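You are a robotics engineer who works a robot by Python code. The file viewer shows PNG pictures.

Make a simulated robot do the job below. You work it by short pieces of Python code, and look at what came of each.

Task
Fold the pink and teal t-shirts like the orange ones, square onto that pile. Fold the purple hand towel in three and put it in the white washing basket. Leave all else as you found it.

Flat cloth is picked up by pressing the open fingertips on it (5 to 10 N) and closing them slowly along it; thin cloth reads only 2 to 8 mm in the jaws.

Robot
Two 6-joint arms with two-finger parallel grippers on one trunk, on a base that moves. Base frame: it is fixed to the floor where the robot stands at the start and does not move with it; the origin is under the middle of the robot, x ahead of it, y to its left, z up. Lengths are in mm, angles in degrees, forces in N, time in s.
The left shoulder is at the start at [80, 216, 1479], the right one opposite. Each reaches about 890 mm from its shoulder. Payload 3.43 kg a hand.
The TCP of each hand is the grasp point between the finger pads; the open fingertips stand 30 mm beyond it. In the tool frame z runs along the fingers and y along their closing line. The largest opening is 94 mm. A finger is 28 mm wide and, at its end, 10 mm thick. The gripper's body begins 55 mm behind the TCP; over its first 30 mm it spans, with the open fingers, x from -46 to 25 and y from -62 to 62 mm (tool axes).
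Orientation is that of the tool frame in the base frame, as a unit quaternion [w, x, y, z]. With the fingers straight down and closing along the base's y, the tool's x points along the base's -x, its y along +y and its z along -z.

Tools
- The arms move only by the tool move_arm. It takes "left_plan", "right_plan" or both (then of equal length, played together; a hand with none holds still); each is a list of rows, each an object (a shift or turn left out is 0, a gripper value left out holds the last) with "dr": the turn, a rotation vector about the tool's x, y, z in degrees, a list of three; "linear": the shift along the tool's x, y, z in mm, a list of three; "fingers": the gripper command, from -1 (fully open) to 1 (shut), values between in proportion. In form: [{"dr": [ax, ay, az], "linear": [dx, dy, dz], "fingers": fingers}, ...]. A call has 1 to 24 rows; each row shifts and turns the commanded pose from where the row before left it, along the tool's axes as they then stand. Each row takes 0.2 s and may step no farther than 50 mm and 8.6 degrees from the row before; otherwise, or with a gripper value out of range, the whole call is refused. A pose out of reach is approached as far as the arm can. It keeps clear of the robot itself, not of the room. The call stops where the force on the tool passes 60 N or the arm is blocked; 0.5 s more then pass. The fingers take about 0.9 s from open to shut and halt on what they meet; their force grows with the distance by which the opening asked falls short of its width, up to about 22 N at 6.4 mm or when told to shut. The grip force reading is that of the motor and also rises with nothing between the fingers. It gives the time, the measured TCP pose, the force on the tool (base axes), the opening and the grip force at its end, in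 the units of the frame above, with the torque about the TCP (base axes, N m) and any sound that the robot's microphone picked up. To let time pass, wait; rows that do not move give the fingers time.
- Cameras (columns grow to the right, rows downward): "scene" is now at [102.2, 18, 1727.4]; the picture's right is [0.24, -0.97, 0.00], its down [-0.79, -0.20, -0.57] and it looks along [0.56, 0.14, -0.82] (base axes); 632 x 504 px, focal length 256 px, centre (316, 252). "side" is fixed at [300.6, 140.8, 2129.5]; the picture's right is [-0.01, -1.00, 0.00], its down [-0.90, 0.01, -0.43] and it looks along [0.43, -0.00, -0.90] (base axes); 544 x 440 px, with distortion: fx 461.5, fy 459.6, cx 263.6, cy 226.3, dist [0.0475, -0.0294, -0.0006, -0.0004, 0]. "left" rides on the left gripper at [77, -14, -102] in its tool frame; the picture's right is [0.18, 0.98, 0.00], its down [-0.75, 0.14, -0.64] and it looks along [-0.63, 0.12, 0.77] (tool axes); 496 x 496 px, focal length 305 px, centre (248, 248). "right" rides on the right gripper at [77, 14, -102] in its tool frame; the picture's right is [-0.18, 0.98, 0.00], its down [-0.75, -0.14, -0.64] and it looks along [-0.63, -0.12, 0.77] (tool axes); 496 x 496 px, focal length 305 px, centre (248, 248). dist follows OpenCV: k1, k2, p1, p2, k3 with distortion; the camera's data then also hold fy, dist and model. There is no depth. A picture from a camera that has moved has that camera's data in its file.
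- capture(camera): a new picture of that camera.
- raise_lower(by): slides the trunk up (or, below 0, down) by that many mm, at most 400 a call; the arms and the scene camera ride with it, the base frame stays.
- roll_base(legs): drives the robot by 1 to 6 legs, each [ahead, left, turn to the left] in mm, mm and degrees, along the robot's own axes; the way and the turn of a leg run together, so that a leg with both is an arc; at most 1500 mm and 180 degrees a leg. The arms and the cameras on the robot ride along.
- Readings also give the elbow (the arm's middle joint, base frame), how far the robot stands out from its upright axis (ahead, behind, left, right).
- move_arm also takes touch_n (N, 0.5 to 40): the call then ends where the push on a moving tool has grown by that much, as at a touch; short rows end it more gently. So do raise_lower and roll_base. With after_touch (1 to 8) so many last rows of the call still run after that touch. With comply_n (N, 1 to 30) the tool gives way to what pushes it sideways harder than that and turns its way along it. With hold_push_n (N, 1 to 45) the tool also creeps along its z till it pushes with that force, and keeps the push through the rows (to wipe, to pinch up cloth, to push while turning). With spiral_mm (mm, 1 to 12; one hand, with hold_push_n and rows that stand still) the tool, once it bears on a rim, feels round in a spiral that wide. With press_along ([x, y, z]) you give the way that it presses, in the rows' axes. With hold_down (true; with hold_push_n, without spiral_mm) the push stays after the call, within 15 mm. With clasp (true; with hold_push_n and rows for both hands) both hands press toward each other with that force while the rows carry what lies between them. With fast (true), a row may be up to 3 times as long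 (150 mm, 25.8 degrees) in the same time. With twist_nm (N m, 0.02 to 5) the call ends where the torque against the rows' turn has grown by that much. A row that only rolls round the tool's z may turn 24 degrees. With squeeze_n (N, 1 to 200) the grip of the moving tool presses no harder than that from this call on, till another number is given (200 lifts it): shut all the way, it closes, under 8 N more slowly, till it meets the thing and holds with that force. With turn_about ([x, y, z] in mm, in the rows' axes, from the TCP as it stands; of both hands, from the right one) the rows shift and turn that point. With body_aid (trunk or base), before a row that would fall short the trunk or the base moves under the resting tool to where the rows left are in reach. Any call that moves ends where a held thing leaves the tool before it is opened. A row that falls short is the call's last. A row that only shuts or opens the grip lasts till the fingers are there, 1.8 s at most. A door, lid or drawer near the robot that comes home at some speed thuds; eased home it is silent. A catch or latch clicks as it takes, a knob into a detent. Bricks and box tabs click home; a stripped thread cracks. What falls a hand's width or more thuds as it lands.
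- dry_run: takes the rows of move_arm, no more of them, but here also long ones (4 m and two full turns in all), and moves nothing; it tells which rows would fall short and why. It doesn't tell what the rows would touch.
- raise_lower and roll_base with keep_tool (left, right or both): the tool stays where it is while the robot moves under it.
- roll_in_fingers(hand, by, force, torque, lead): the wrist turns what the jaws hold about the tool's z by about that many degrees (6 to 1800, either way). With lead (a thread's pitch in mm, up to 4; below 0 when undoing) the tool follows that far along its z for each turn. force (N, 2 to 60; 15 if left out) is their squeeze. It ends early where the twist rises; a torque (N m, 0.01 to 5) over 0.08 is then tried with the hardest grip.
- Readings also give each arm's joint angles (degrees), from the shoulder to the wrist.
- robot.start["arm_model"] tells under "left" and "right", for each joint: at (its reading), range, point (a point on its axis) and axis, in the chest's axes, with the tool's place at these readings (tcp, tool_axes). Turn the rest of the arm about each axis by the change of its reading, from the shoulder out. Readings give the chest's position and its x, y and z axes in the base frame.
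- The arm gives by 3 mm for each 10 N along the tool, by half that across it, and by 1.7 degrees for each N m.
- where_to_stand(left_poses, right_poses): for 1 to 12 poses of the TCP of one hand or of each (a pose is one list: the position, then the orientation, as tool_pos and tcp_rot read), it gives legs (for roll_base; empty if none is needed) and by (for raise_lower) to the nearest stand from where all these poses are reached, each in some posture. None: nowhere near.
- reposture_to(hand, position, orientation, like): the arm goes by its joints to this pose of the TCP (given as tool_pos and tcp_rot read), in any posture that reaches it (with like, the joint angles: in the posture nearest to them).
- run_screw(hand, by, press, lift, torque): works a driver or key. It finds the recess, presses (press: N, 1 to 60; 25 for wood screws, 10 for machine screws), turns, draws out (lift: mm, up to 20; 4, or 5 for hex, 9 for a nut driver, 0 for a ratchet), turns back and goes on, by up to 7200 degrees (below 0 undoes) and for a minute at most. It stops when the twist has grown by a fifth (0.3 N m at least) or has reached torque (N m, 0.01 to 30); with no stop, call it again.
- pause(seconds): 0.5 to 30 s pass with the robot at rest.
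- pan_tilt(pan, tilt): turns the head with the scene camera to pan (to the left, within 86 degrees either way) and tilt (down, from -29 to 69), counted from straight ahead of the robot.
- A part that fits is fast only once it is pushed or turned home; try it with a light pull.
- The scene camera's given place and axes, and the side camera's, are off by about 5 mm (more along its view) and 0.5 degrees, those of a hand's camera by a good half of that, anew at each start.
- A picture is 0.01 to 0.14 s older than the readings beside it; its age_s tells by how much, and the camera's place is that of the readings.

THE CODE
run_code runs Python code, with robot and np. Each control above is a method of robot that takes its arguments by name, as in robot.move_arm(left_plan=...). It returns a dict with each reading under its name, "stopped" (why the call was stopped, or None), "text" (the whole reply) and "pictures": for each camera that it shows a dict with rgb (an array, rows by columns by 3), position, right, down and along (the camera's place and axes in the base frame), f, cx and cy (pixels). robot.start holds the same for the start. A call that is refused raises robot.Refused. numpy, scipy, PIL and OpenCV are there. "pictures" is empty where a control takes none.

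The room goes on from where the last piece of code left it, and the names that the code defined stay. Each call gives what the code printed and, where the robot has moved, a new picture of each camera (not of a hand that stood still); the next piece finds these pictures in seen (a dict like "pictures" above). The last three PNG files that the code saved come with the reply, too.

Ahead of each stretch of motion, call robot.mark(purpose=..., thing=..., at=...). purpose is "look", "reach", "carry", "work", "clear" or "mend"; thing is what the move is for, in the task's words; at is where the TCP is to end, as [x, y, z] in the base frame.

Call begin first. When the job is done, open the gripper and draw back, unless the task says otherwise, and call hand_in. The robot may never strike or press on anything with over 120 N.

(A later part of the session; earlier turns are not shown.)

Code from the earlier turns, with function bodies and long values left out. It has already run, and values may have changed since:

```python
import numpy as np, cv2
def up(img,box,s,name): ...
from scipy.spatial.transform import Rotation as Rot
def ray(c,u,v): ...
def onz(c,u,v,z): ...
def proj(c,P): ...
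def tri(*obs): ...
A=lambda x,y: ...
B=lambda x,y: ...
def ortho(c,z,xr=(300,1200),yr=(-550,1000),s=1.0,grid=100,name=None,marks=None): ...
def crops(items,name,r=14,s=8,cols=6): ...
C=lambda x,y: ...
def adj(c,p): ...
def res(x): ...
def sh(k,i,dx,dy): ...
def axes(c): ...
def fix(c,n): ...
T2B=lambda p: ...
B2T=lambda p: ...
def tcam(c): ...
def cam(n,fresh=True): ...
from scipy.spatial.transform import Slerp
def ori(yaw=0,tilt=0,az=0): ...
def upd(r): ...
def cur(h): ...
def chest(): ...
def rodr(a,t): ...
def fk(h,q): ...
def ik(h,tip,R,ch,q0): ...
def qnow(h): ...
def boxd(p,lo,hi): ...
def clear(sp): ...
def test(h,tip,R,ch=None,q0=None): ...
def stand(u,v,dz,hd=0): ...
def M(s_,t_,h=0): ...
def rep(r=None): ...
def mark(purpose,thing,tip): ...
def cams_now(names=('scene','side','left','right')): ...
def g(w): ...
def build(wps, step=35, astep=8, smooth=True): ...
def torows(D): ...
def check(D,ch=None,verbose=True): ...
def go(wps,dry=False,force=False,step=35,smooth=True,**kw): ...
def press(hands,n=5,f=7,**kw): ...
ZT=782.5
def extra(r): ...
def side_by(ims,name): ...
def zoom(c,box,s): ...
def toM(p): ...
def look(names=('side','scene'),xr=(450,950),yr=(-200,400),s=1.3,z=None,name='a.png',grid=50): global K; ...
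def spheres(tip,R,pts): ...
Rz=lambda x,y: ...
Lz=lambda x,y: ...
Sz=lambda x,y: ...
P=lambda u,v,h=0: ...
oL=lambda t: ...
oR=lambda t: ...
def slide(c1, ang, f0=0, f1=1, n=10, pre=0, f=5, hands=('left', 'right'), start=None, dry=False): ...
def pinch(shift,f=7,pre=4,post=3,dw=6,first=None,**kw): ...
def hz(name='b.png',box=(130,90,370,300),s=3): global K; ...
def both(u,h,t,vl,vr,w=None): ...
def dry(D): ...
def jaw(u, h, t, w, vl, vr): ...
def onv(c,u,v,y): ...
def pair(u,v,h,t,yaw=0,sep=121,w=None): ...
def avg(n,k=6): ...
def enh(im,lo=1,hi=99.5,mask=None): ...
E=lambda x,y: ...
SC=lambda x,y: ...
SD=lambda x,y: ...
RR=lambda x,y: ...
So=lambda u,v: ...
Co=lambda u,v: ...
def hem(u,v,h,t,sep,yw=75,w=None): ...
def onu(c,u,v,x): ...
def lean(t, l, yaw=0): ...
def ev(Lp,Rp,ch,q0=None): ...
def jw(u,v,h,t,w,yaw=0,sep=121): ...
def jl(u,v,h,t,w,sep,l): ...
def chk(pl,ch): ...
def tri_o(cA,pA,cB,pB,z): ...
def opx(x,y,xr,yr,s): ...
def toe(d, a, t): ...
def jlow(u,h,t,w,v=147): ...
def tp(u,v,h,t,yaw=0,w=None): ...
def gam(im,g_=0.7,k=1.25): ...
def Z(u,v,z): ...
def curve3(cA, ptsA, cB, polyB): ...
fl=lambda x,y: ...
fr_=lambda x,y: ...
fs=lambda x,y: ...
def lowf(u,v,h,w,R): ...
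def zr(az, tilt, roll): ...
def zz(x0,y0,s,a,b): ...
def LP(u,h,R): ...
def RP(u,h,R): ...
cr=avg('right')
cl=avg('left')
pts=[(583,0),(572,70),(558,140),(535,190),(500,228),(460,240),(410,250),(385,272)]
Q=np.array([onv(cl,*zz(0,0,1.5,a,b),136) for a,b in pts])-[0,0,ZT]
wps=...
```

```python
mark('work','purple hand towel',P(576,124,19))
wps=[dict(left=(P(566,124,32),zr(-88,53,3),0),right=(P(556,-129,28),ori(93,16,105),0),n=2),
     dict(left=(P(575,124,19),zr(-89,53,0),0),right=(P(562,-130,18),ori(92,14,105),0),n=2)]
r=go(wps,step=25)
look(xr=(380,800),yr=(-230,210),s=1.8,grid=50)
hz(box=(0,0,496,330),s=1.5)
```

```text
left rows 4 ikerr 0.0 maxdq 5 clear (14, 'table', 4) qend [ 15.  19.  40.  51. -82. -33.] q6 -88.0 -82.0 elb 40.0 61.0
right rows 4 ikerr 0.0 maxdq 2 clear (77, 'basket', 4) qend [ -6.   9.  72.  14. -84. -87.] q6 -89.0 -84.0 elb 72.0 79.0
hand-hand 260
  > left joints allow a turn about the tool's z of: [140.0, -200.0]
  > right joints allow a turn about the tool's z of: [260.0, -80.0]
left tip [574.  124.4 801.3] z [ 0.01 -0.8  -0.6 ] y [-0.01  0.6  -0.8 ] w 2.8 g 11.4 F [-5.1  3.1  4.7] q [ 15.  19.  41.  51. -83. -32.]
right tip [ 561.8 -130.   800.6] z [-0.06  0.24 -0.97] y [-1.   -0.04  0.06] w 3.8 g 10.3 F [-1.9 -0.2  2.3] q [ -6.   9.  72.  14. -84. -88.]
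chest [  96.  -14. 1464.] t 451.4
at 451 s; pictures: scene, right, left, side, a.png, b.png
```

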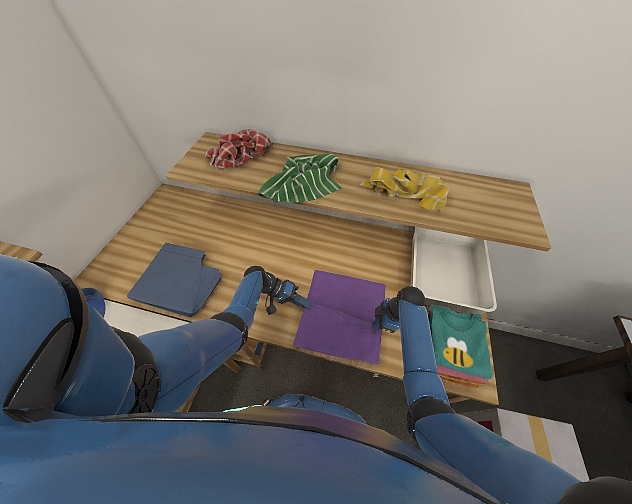

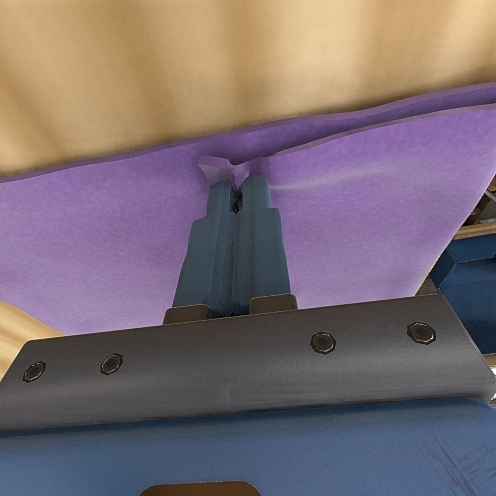

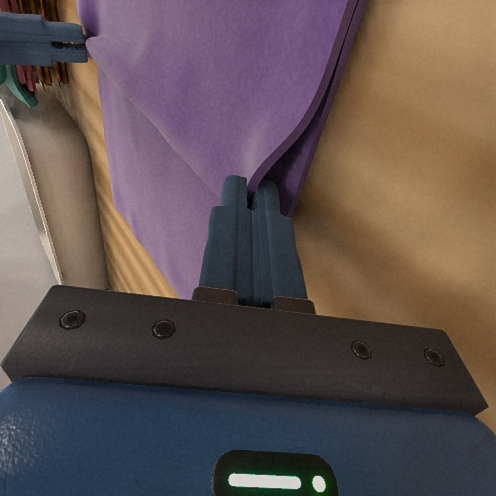

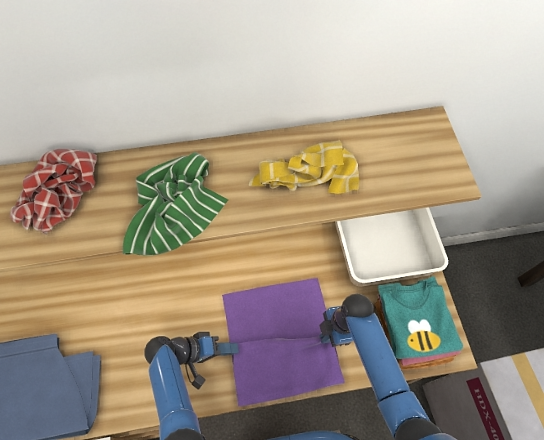

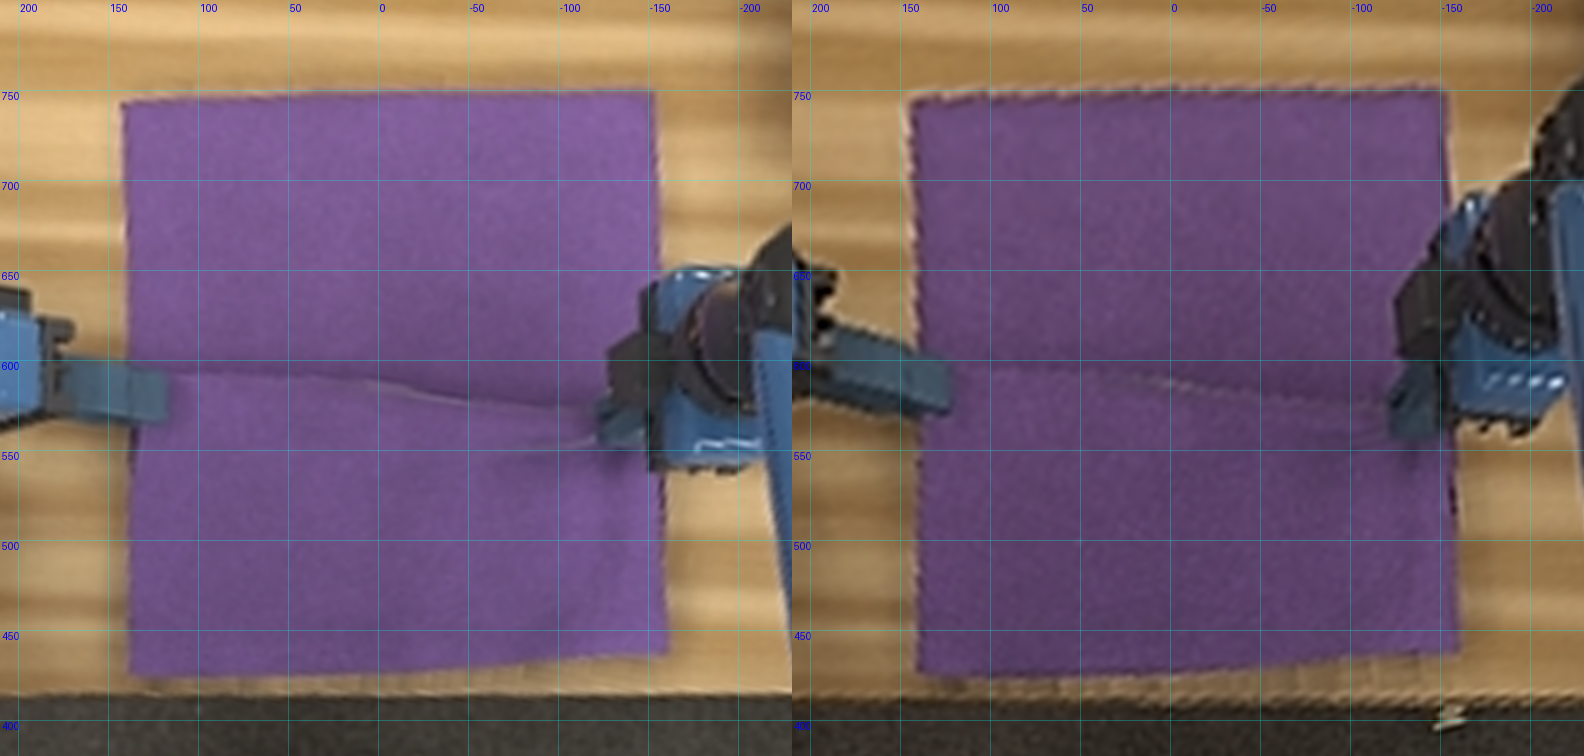

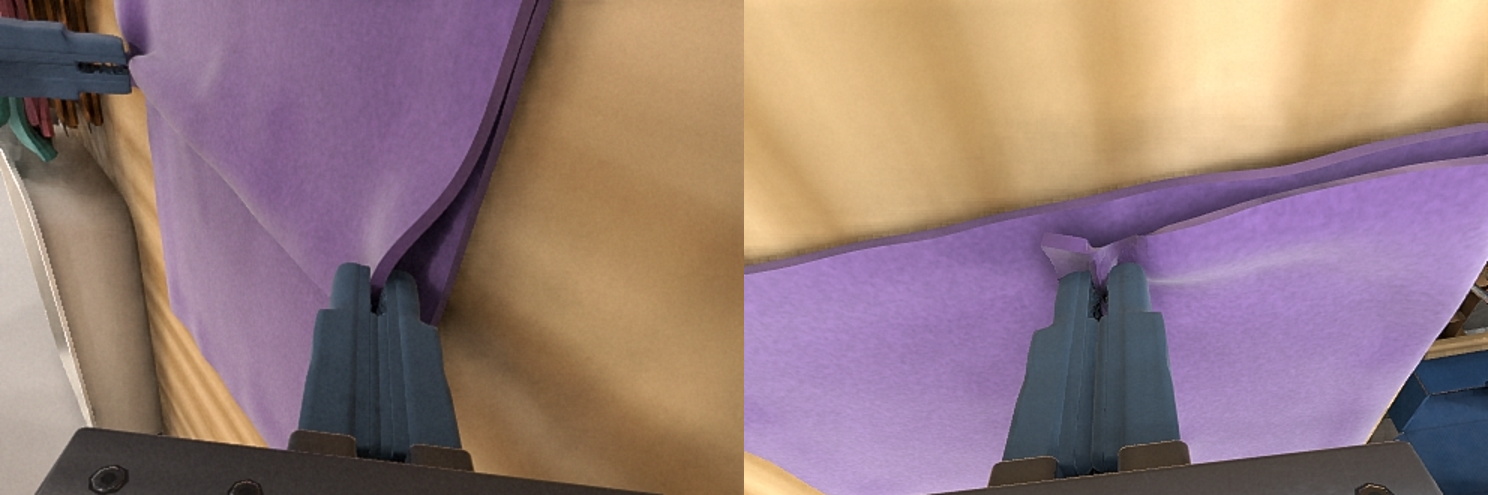

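```python
pl,Rl=cur('left');pr,Rr=cur('right')
mark('clear','purple hand towel',P(590,175,60))
e=pl+Rl.apply([0,1.5,0])
wps=[dict(left=(pl,Rl,0),right=(P(551,-131,17),Rr,0),n=2),
     dict(left=(e-Rl.apply([0,10,0]),Rl,20),right=(P(556,-131,20),Rr,22),n=3),
     dict(left=(e-Rl.apply([0,11,0]),Rl,22),right=(P(558,-131,22),Rr,32),n=2),
     dict(left=(e-Rl.apply([0,11,0])+[0,26,1],Rl,22),right=(P(560,-134,50),Rr,34),n=2),
     dict(left=(P(595,172,65),zr(-85,48,5),30),right=(P(590,-136,80),Rr,36),n=2)]
r=go(wps,step=25,smooth=False)
look(xr=(380,800),yr=(-230,210),s=1.8,grid=50)
hz(box=(0,0,496,330),s=1.5)
```

```text
left rows 12 ikerr 0.0 maxdq 7 clear (14, 'table', 0) qend [ 19.  16.  59.  46. -90. -26.] q6 -90.0 -83.0 elb 40.0 59.0
right rows 12 ikerr 0.0 maxdq 3 clear (77, 'basket', 0) qend [ -5.  12.  80.  14. -94. -86.] q6 -94.0 -84.0 elb 72.0 80.0
hand-hand 256
  > left joints allow a turn about the tool's z of: [140.0, -190.0]
  > right joints allow a turn about the tool's z of: [250.0, -80.0]
left tip [594.3 172.1 846.9] z [ 0.06 -0.74 -0.67] y [ 0.03  0.67 -0.74] w 29.7 g 0.1 F [-1.3  1.2  1.5] q [ 20.  16.  58.  46. -90. -26.]
right tip [ 589.7 -136.4  862.7] z [-0.06  0.24 -0.97] y [-1.   -0.04  0.06] w 36.0 g 0.0 F [-0.8  0.1  1. ] q [ -5.  12.  80.  14. -94. -86.]
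chest [  96.  -14. 1464.] t 454.2
at 454 s; pictures: scene, right, left, side, a.png, b.png
```

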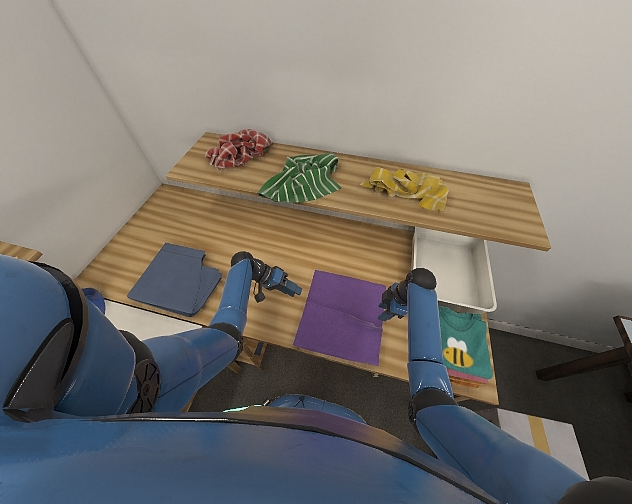

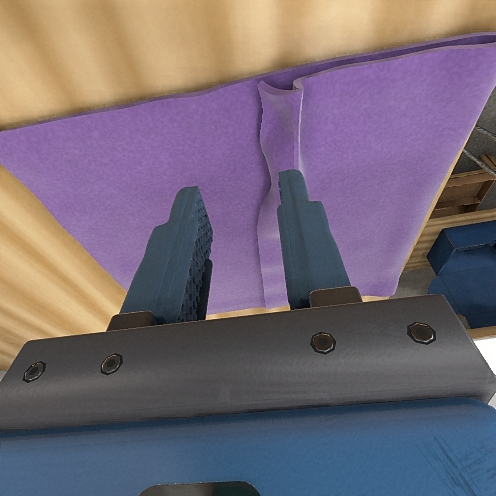

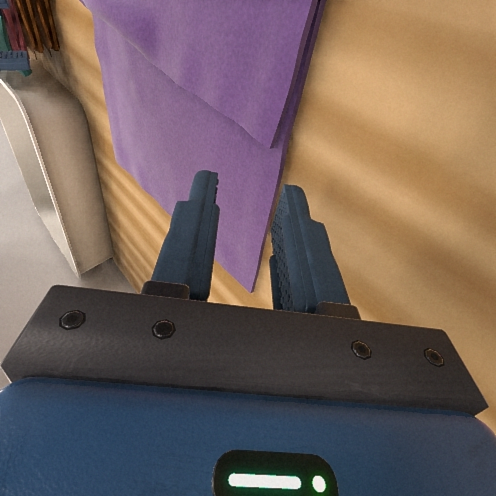

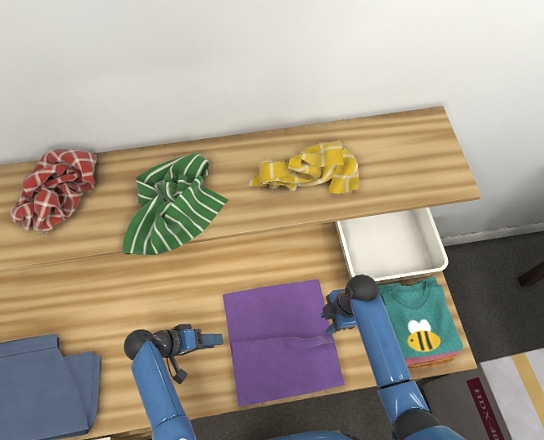

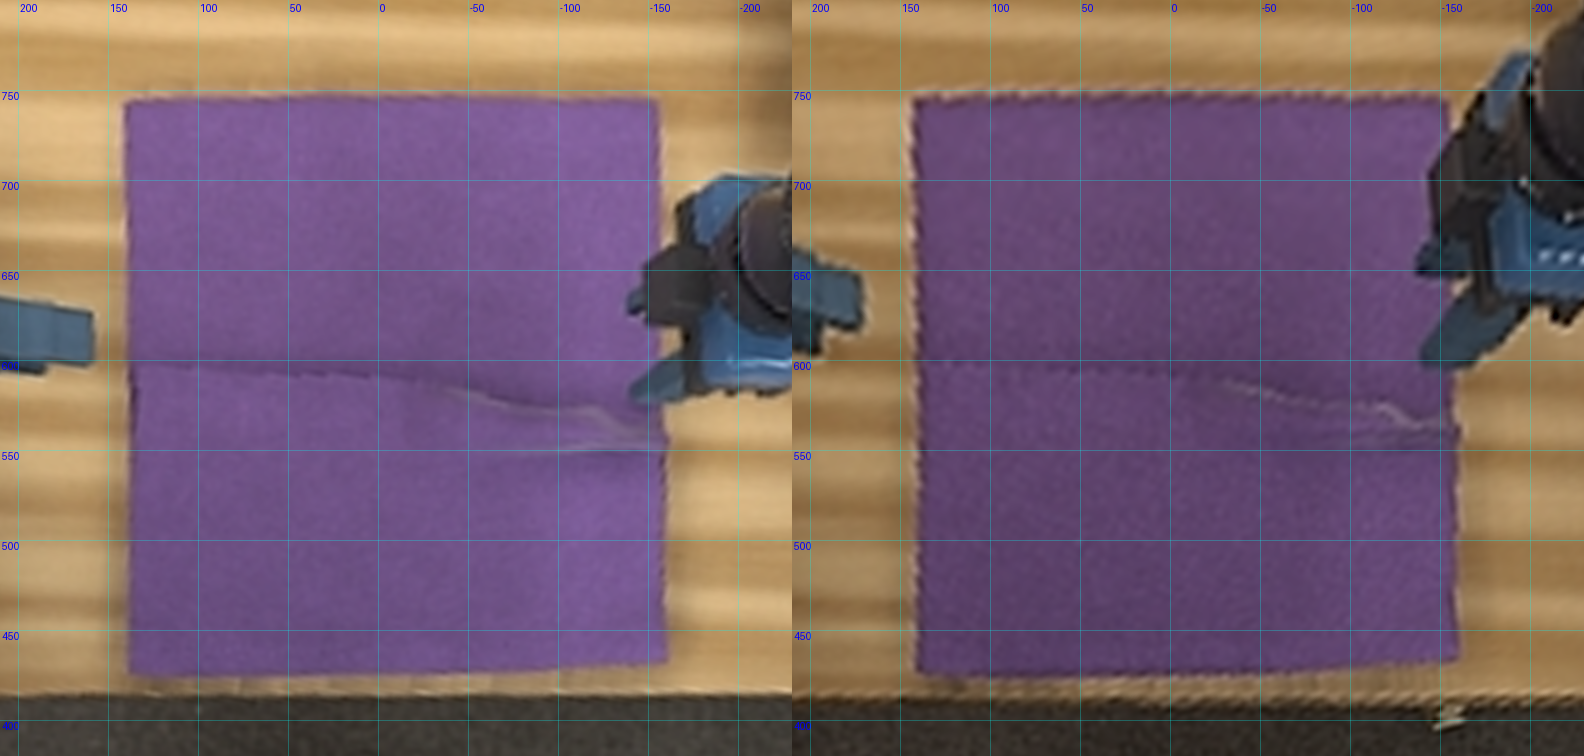

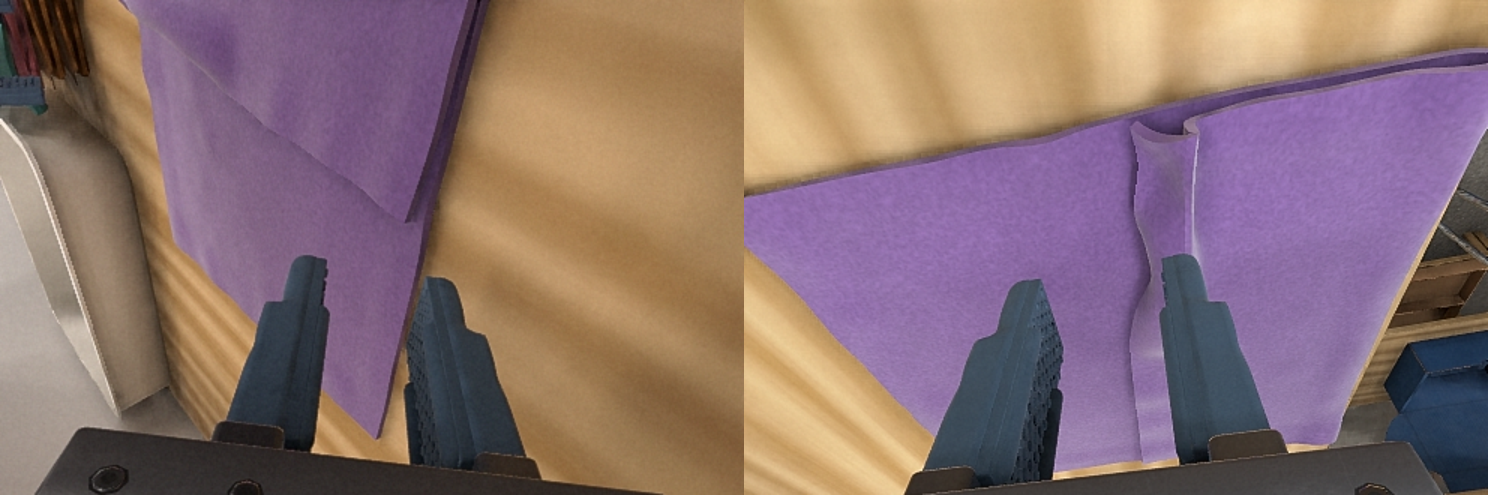

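```python
cr=avg('right');cs=avg('side',8)
side_by([gam(zoom(cr,(220,50,350,200),6)),gam(ortho(cs,ZT+10,xr=(500,650),yr=(-180,-30),s=6,grid=20))],'a.png')
pts=[(1487,66),(1400,85),(1300,98),(1230,112),(1200,117),(1188,123),(1186,132),(1160,130),(1135,121)]
for v in(-156,-160):
    Q=np.array([onv(cr,*zz(0,0,1.5,a-744,b),v) for a,b in pts])-[0,0,ZT];print(Q.round(0)[:,[0,2]].tolist())
print(cr['position']-np.array([0,0,ZT]))
```

```text
[[442.0, 14.0], [474.0, 16.0], [509.0, 11.0], [536.0, 11.0], [547.0, 11.0], [552.0, 14.0], [554.0, 20.0], [563.0, 15.0], [571.0, 4.0]]
[[449.0, 22.0], [479.0, 24.0], [513.0, 19.0], [538.0, 20.0], [549.0, 19.0], [554.0, 22.0], [556.0, 28.0], [564.0, 23.0], [572.0, 13.0]]
[ 585.0124903  -242.85423547  189.61605205]
at 454 s; pictures: a.png
```

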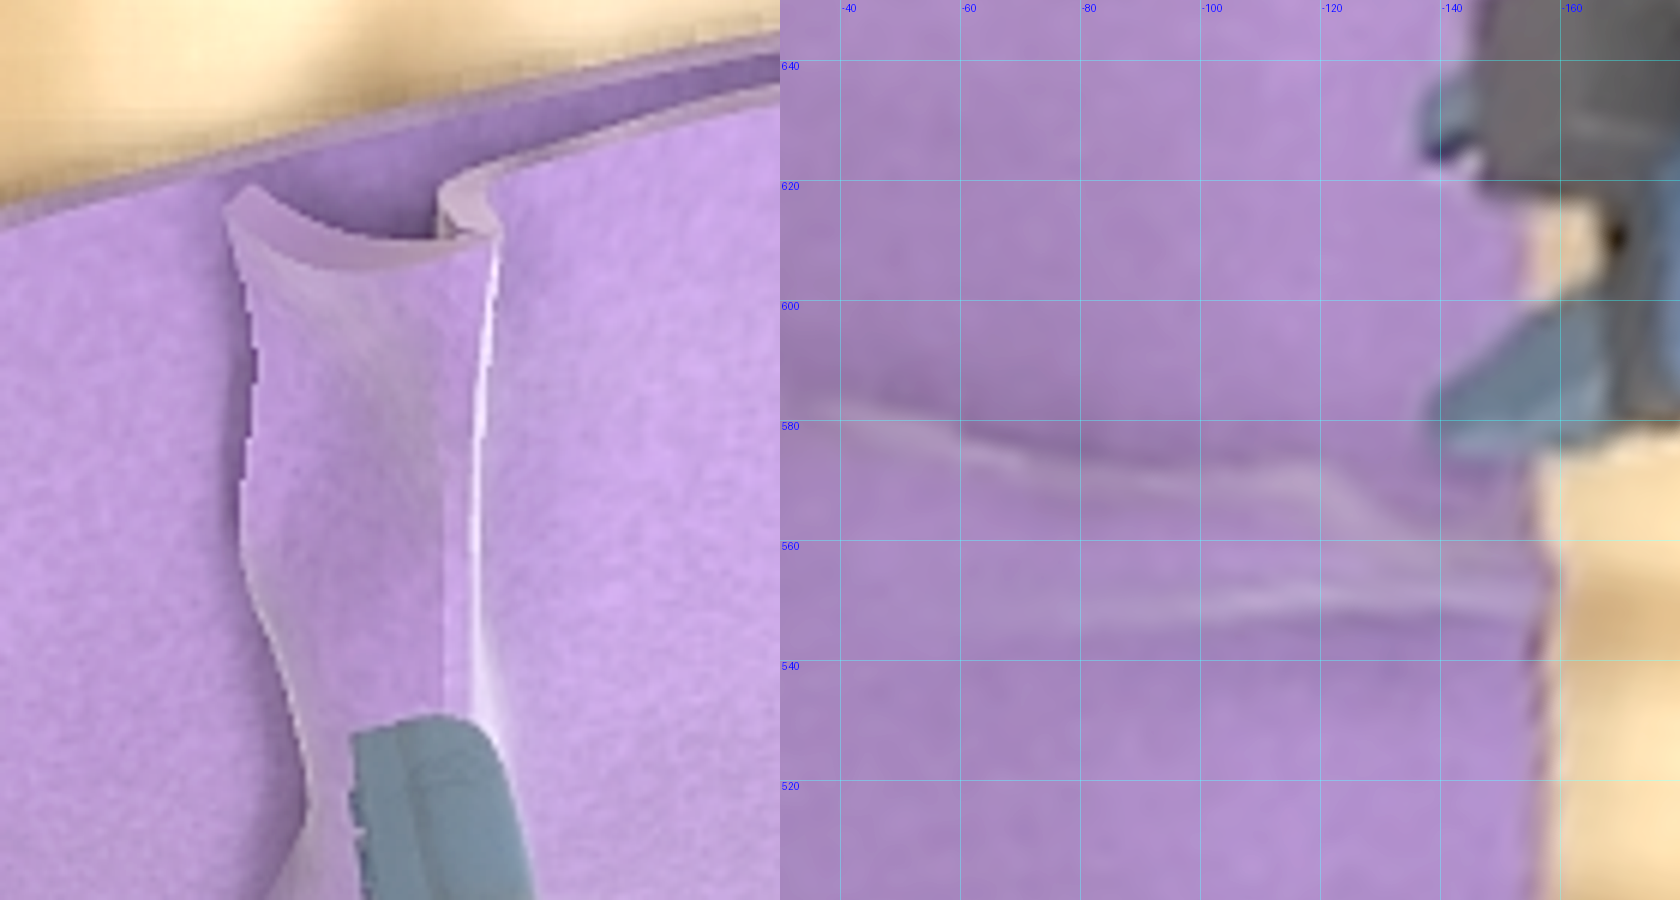

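```python
Rb=ori(90,6,90)
def nf(u,h,v=-137): return (P(u+23,v,h),Rb,36)
mark('work','purple hand towel',P(610,-137,13))
RLp=ori(-90,12,-90)
wps=[dict(right=nf(554,42),left=(P(615,160,70),ori(-40,38,-85)*Rot.from_euler('z',0,degrees=True),32),n=3),
     dict(right=nf(555,26),left=(P(622,150,70),ori(-52,32,-86),33),n=2),
     dict(right=nf(563,18),left=(P(628,143,70),ori(-64,26,-87),34),n=2),
     dict(right=nf(574,12.5),left=(P(634,136,70),ori(-76,20,-88),34),n=2),
     dict(right=nf(583,12.5),left=(P(640,130,70),ori(-86,15,-90),34),n=2),
     dict(right=nf(600,55),left=(P(645,126,65),RLp,34),n=2)]
# keep the left hand's turn even: from where it is to the pinch attitude
pl,Rl=cur('left');sl=Slerp([0,1],Rot.concatenate([Rl,RLp]));fr=np.cumsum([3,2,2,2,2,2])/13
for w,f in zip(wps,fr): w['left']=(pl+(P(645,126,65)-pl)*f,sl(f),34)
r=go(wps,step=25)
look(xr=(380,800),yr=(-230,210),s=1.8,grid=50)
hz(box=(0,0,496,330),s=1.5)
```

```text
left rows 13 ikerr 0.0 maxdq 5 clear (70, 'green', 11) qend [ -3.  20.  67.  12. -86. -88.] q6 -91.0 -86.0 elb 57.0 67.0
right rows 13 ikerr 0.0 maxdq 5 clear (59, 'basket', 11) qend [ -8.  16.  70.   6. -86. -82.] q6 -94.0 -78.0 elb 64.0 80.0
hand-hand 209
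  > left joints allow a turn about the tool's z of: [80.0, -260.0]
  > right joints allow a turn about the tool's z of: [250.0, -90.0]
left tip [646.8 126.1 847.8] z [ 0.   -0.21 -0.98] y [1. 0. 0.] w 33.9 g 0.1 F [-2.7  1.3  0.9] q [ -3.  20.  66.  12. -86. -88.]
right tip [ 622.9 -137.1  837.1] z [ 0.    0.1  -0.99] y [-1.  0. -0.] w 36.0 g 0.0 F [-0.6  0.3  1. ] q [ -9.  16.  70.   6. -86. -82.]
chest [  96.  -14. 1464.] t 457.4
at 457 s; pictures: scene, right, left, side, a.png, b.png
```

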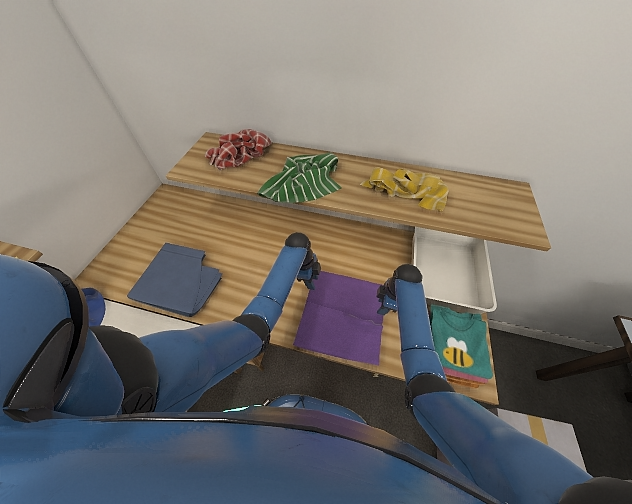

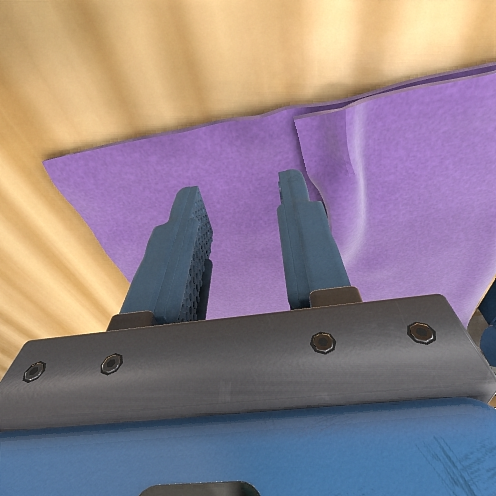

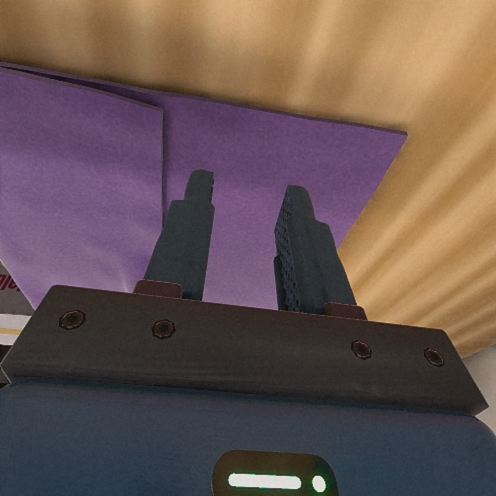

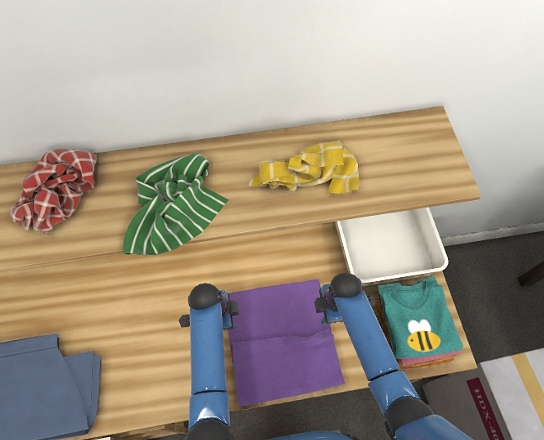

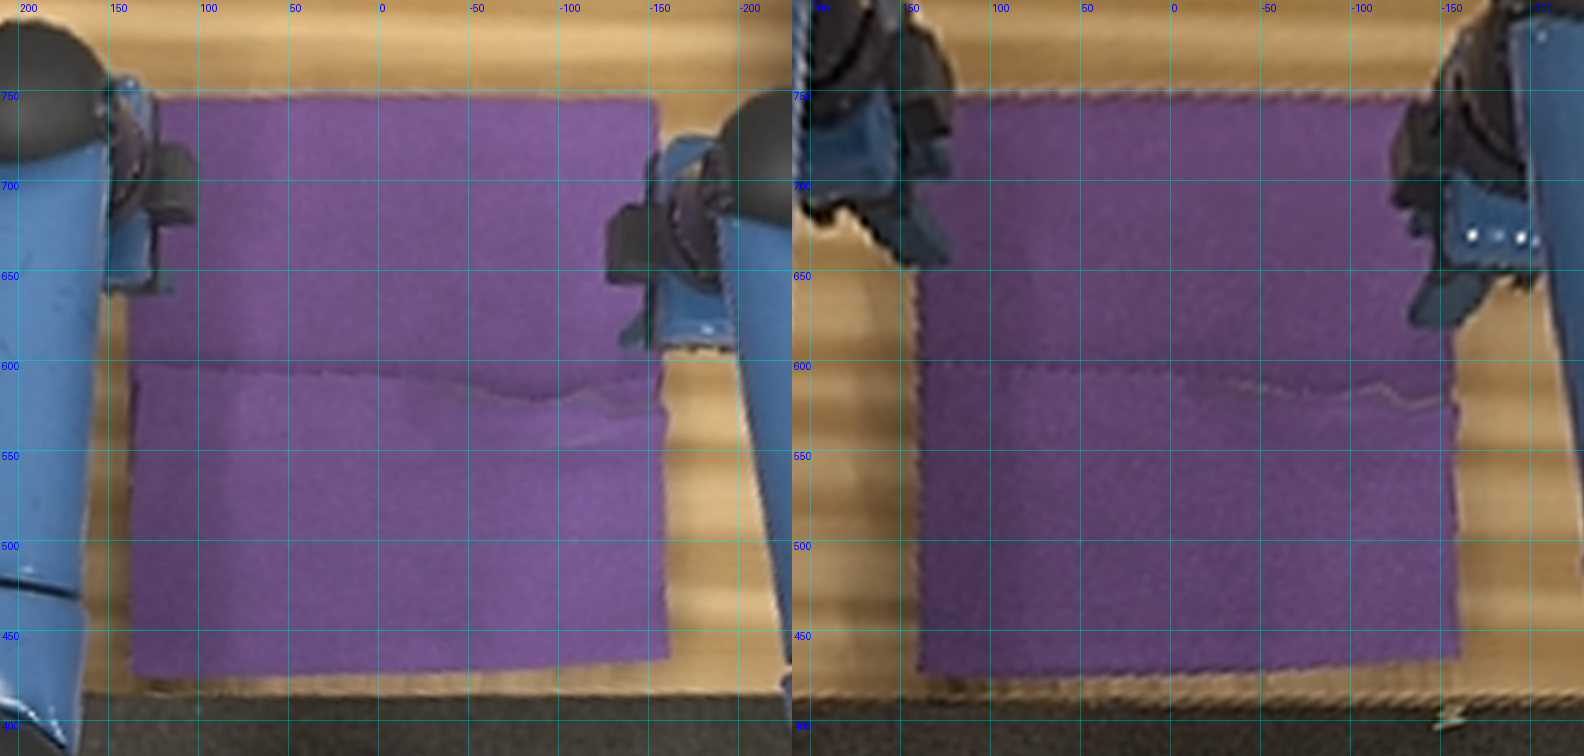

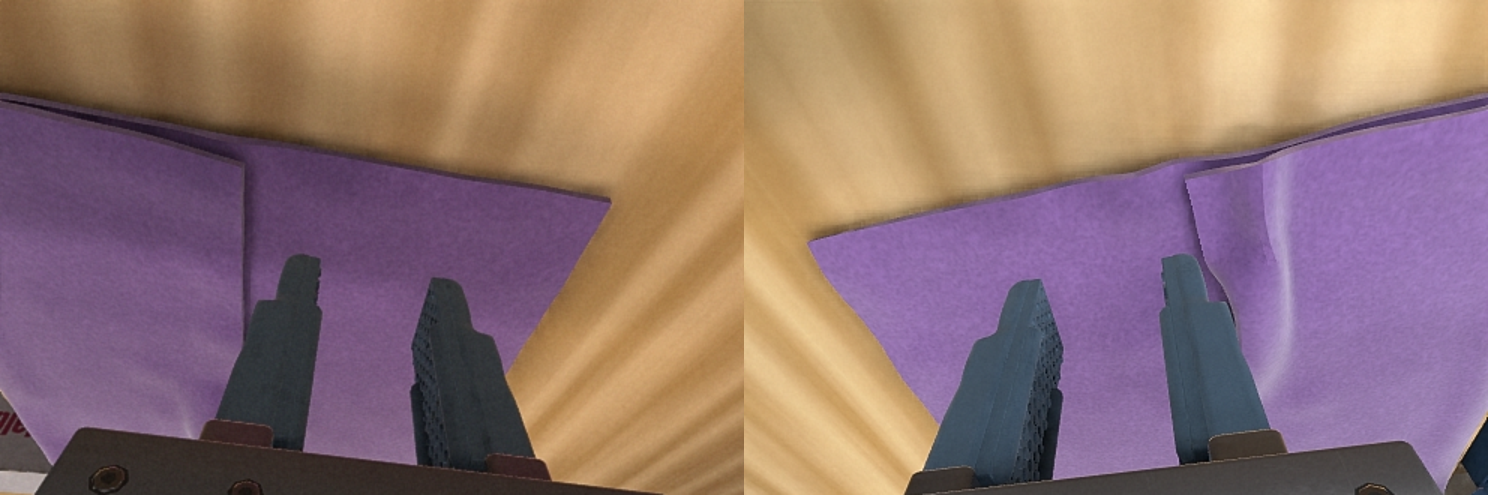

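```python
cl=avg('left');cr=avg('right')
print('FL',onz(cl,*zz(0,0,1.5,610,203),ZT+4).round(1),'edge',onz(cl,*zz(0,0,1.5,530,330),ZT+4).round(1),'flap',onz(cl,*zz(0,0,1.5,244,165),ZT+9).round(1))
print('FR',onz(cr,*zz(0,0,1.5,808-744,241),ZT+4).round(1),'edge',onz(cr,*zz(0,0,1.5,900-744,378),ZT+4).round(1),'flap',onz(cr,*zz(0,0,1.5,1186-744,181),ZT+9).round(1))
c0=chest()
def chz(dz,du=0,dv=0): return (c0[0]+np.array([du,dv,dz]),)+tuple(c0[1:])
RL0=ori(-90,2,-90);RR0=ori(90,2,-90)
for dz in(-90,-120):
    print('dz',dz)
    for u,h,t in((724,4,0),(700,60,8),(660,120,20),(600,150,32),(540,125,38),(480,65,40),(455,22,40)):
        o_,hh=ev((P(u,121,h),ori(0,t,0)*ori(0,0,0).inv()*ori(-90,2+t*.4,-90)),(P(u,-134,h),ori(0,t,0)*ori(0,0,0).inv()*ori(90,max(t*.4-2,-2),90)),chz(dz))
        print(u,h,t,[(k,v[0].tolist(),float(v[1]),v[2]) for k,v in o_.items()])
```

```text
FL [740.7 143.4 786.5] edge [742.1  66.9 786.5] flap [593.9 133.1 791.5]
FR [ 747.5 -154.6  786.5] edge [752.6 -72.1 786.5] flap [ 592.6 -151.7  791.5]
dz -90
724 4 0 [('left', [-8.0, 36.0, 45.0, 2.0, -81.0, -83.0], 0.0, (57, 'shelf')), ('right', [-11.0, 38.0, 43.0, -2.0, -81.0, -79.0], 0.0, (21, 'basket'))]
700 60 8 [('left', [-7.0, 23.0, 77.0, 4.0, -91.0, -83.0], 0.0, (54, 'green')), ('right', [-10.0, 24.0, 76.0, -0.0, -92.0, -80.0], 0.0, (66, 'basket'))]
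660 120 20 [('left', [-6.0, 11.0, 103.0, 8.0, -93.0, -84.0], 0.0, (102, 'green')), ('right', [-10.0, 11.0, 103.0, 3.0, -93.0, -80.0], 0.0, (111, 'shelf'))]
600 150 32 [('left', [-4.0, -5.0, 122.0, 13.0, -85.0, -88.0], 0.0, (157, 'green')), ('right', [-10.0, -4.0, 123.0, 6.0, -85.0, -82.0], 0.0, (175, 'shelf'))]
540 125 38 [('left', [-3.0, -20.0, 128.0, 16.0, -70.0, -93.0], 0.0, (147, 'table')), ('right', [-11.0, -19.0, 128.0, 7.0, -69.0, -84.0], 0.0, (148, 'table'))]
480 65 40 [('left', [-3.0, -31.0, 123.0, 20.0, -53.0, -100.0], 0.0, (90, 'table')), ('right', [-14.0, -31.0, 124.0, 6.0, -51.0, -83.0], 0.0, (91, 'table'))]
455 22 40 [('left', [-4.0, -34.0, 117.0, 23.0, -44.0, -104.0], 0.0, (64, 'table')), ('right', [-16.0, -34.0, 117.0, 5.0, -41.0, -81.0], 0.0, (65, 'table'))]
dz -120
724 4 0 [('left', [-8.0, 35.0, 53.0, 2.0, -88.0, -83.0], 0.0, (57, 'shelf')), ('right', [-11.0, 36.0, 52.0, -2.0, -88.0, -79.0], 0.0, (21, 'basket'))]
700 60 8 [('left', [-7.0, 24.0, 81.0, 4.0, -96.0, -83.0], 0.0, (54, 'green')), ('right', [-10.0, 24.0, 81.0, -0.0, -97.0, -80.0], 0.0, (66, 'basket'))]
660 120 20 [('left', [-6.0, 12.0, 107.0, 8.0, -98.0, -84.0], 0.0, (102, 'green')), ('right', [-10.0, 13.0, 107.0, 3.0, -99.0, -80.0], 0.0, (111, 'shelf'))]
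600 150 32 [('left', [-4.0, -3.0, 126.0, 13.0, -91.0, -86.0], 0.0, (157, 'green')), ('right', [-10.0, -2.0, 126.0, 6.0, -91.0, -82.0], 0.0, (175, 'shelf'))]
540 125 38 [('left', [-3.0, -18.0, 132.0, 16.0, -76.0, -92.0], 0.0, (147, 'table')), ('right', [-11.0, -18.0, 133.0, 7.0, -75.0, -83.0], 0.0, (148, 'table'))]
480 65 40 [('left', [-3.0, -32.0, 129.0, 19.0, -58.0, -98.0], 0.0, (90, 'table')), ('right', [-14.0, -31.0, 129.0, 6.0, -56.0, -83.0], 0.0, (91, 'table'))]
455 22 40 [('left', [-4.0, -35.0, 123.0, 21.0, -49.0, -102.0], 0.0, (64, 'table')), ('right', [-16.0, -35.0, 123.0, 4.0, -46.0, -81.0], 0.0, (65, 'table'))]
at 457 s; pictures: none, as the robot has not moved
```

```python
mark('reach','purple hand towel far corners',P(721,122,6))
r=upd(robot.raise_lower(by=-100,keep_tool='both'));rep(r)
r=go([dict(left=(P(712,122,28),RL0,34),right=(P(714,-134,28),RR0,34)),dict(left=(P(721,122,9),RL0,34),right=(P(725,-134,9),RR0,34),n=2)],step=25)
hz(box=(100,60,400,330),s=2.6)
```

```text
left tip [646.1 126.2 848.7] z [ 0.   -0.21 -0.98] y [1. 0. 0.] w 33.9 g 0.1 F [-2.8  0.7  2.3] q [  -3.   19.   86.   12. -104.  -84.]
right tip [ 623.2 -137.3  837.7] z [ 0.    0.1  -0.99] y [-1.  0. -0.] w 36.0 g 0.0 F [-0.9  0.2  2.5] q [  -9.   16.   89.    6. -104.  -80.]
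chest [  96.  -14. 1364.] t 459.4
left rows 6 ikerr 0.0 maxdq 7 clear (39, 'green', 3) qend [ -8.  35.  51.   2. -85. -83.] q6 -103.0 -85.0 elb 51.0 85.0
right rows 6 ikerr 0.0 maxdq 9 clear (25, 'basket', 6) qend [-11.  37.  47.  -2. -85. -79.] q6 -104.0 -85.0 elb 47.0 89.0
hand-hand 160
  > left joints allow a turn about the tool's z of: [90.0, -250.0]
  > right joints allow a turn about the tool's z of: [250.0, -90.0]
left tip [720.8 121.7 791.4] z [ 0.   -0.04 -1.  ] y [1. 0. 0.] w 33.9 g 0.0 F [-1.5  1.7  2.6] q [ -8.  35.  51.   2. -85. -83.]
right tip [ 724.2 -133.8  791.1] z [-0.01 -0.03 -1.  ] y [-1.    0.    0.01] w 32.9 g 0.1 F [ 0.8 -0.3  0.7] q [-10.  37.  47.  -2. -85. -79.]
chest [  96.  -14. 1364.] t 461.1
at 461 s; pictures: scene, right, left, side, b.png
```

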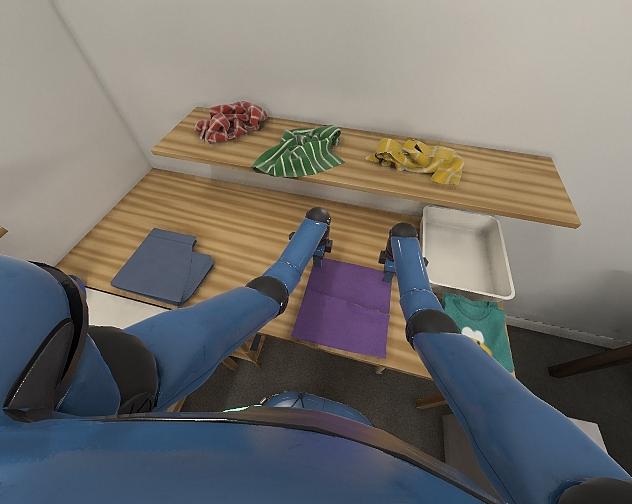

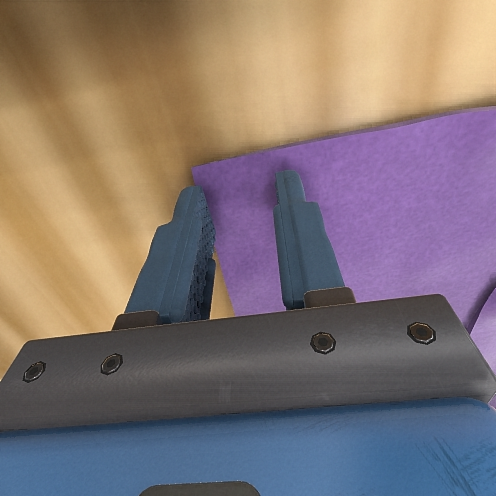

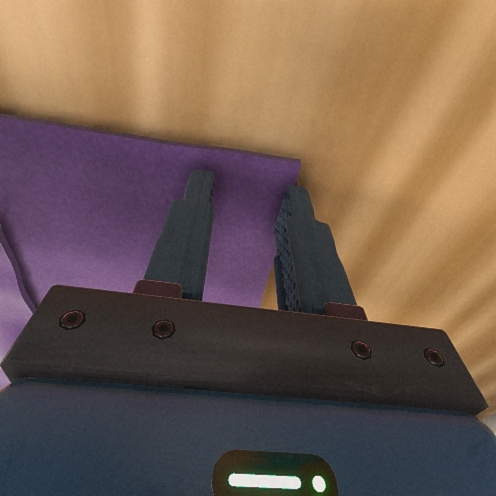

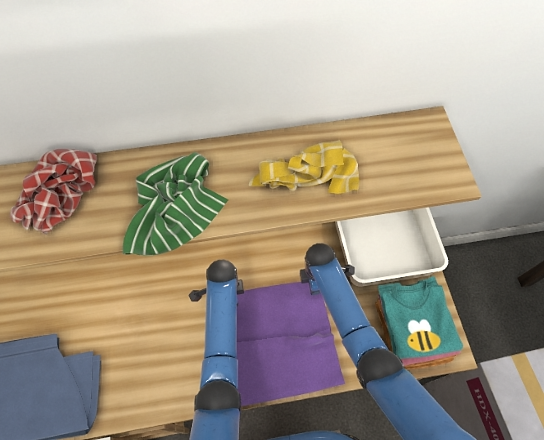

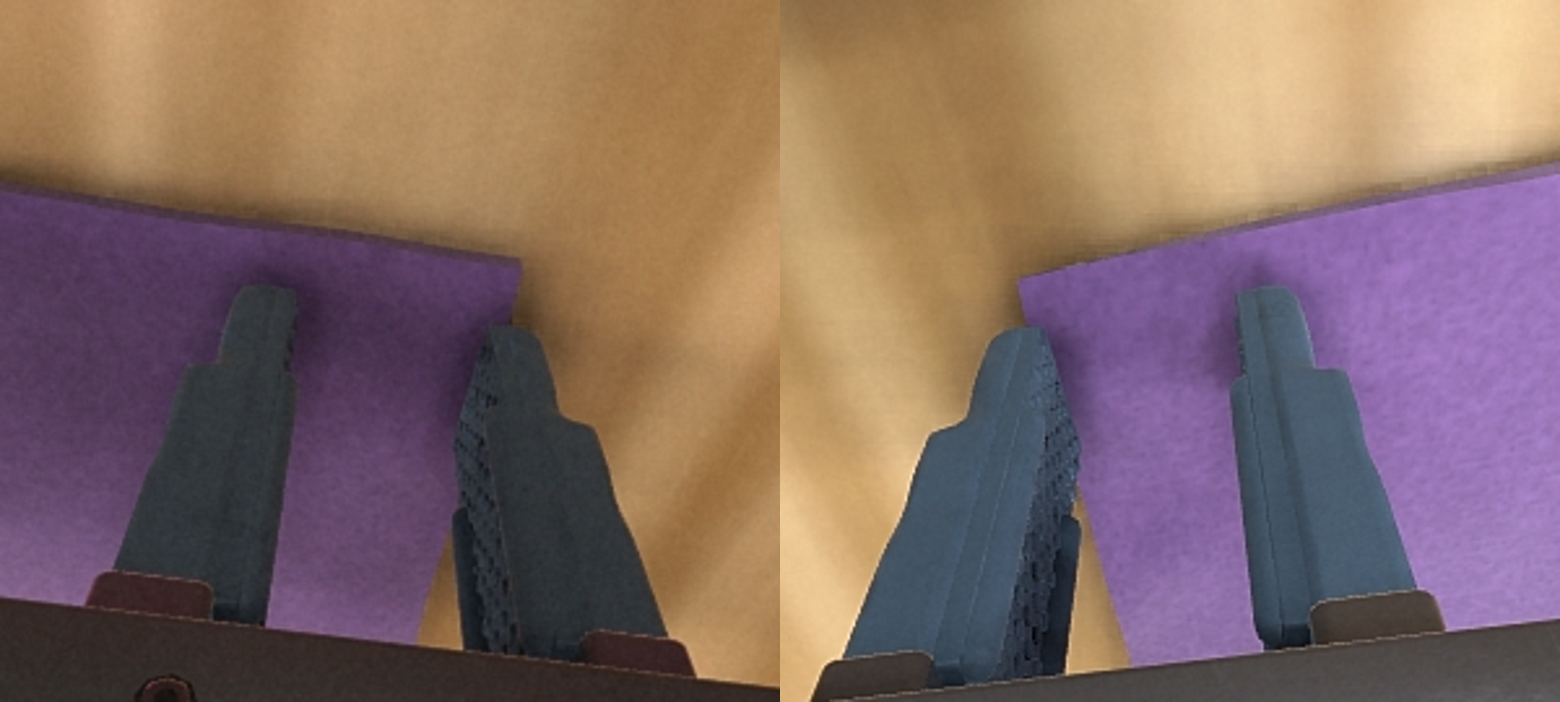

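```python
mark('work','purple hand towel far corners',P(706,122,3))
r=pinch({'left':[-14.5,0],'right':[-14,0]},f=7,pre=5,post=4,first={'left':[-1.5,0,-4],'right':[-1.5,0,-4]})
hz(box=(100,60,400,330),s=2.6)
```

```text
> left_mean force: [2.0, 1.0, 6.31]
  > right_mean force: [0.04, 1.39, 6.69]
left tip [704.8 120.7 784.3] z [ 0.   -0.04 -1.  ] y [1. 0. 0.] w 4.5 g 10.8 F [2.2 0.4 5.9] q [ -8.  31.  56.   2. -86. -82.]
right tip [ 709.4 -132.8  783.9] z [-0.   -0.04 -1.  ] y [-1.  0.  0.] w 4.9 g 12.0 F [-0.1  2.4  5.4] q [-11.  34.  51.  -2. -86. -79.]
chest [  94.  -14. 1364.] t 464.8
at 465 s; pictures: scene, right, left, side, b.png
```

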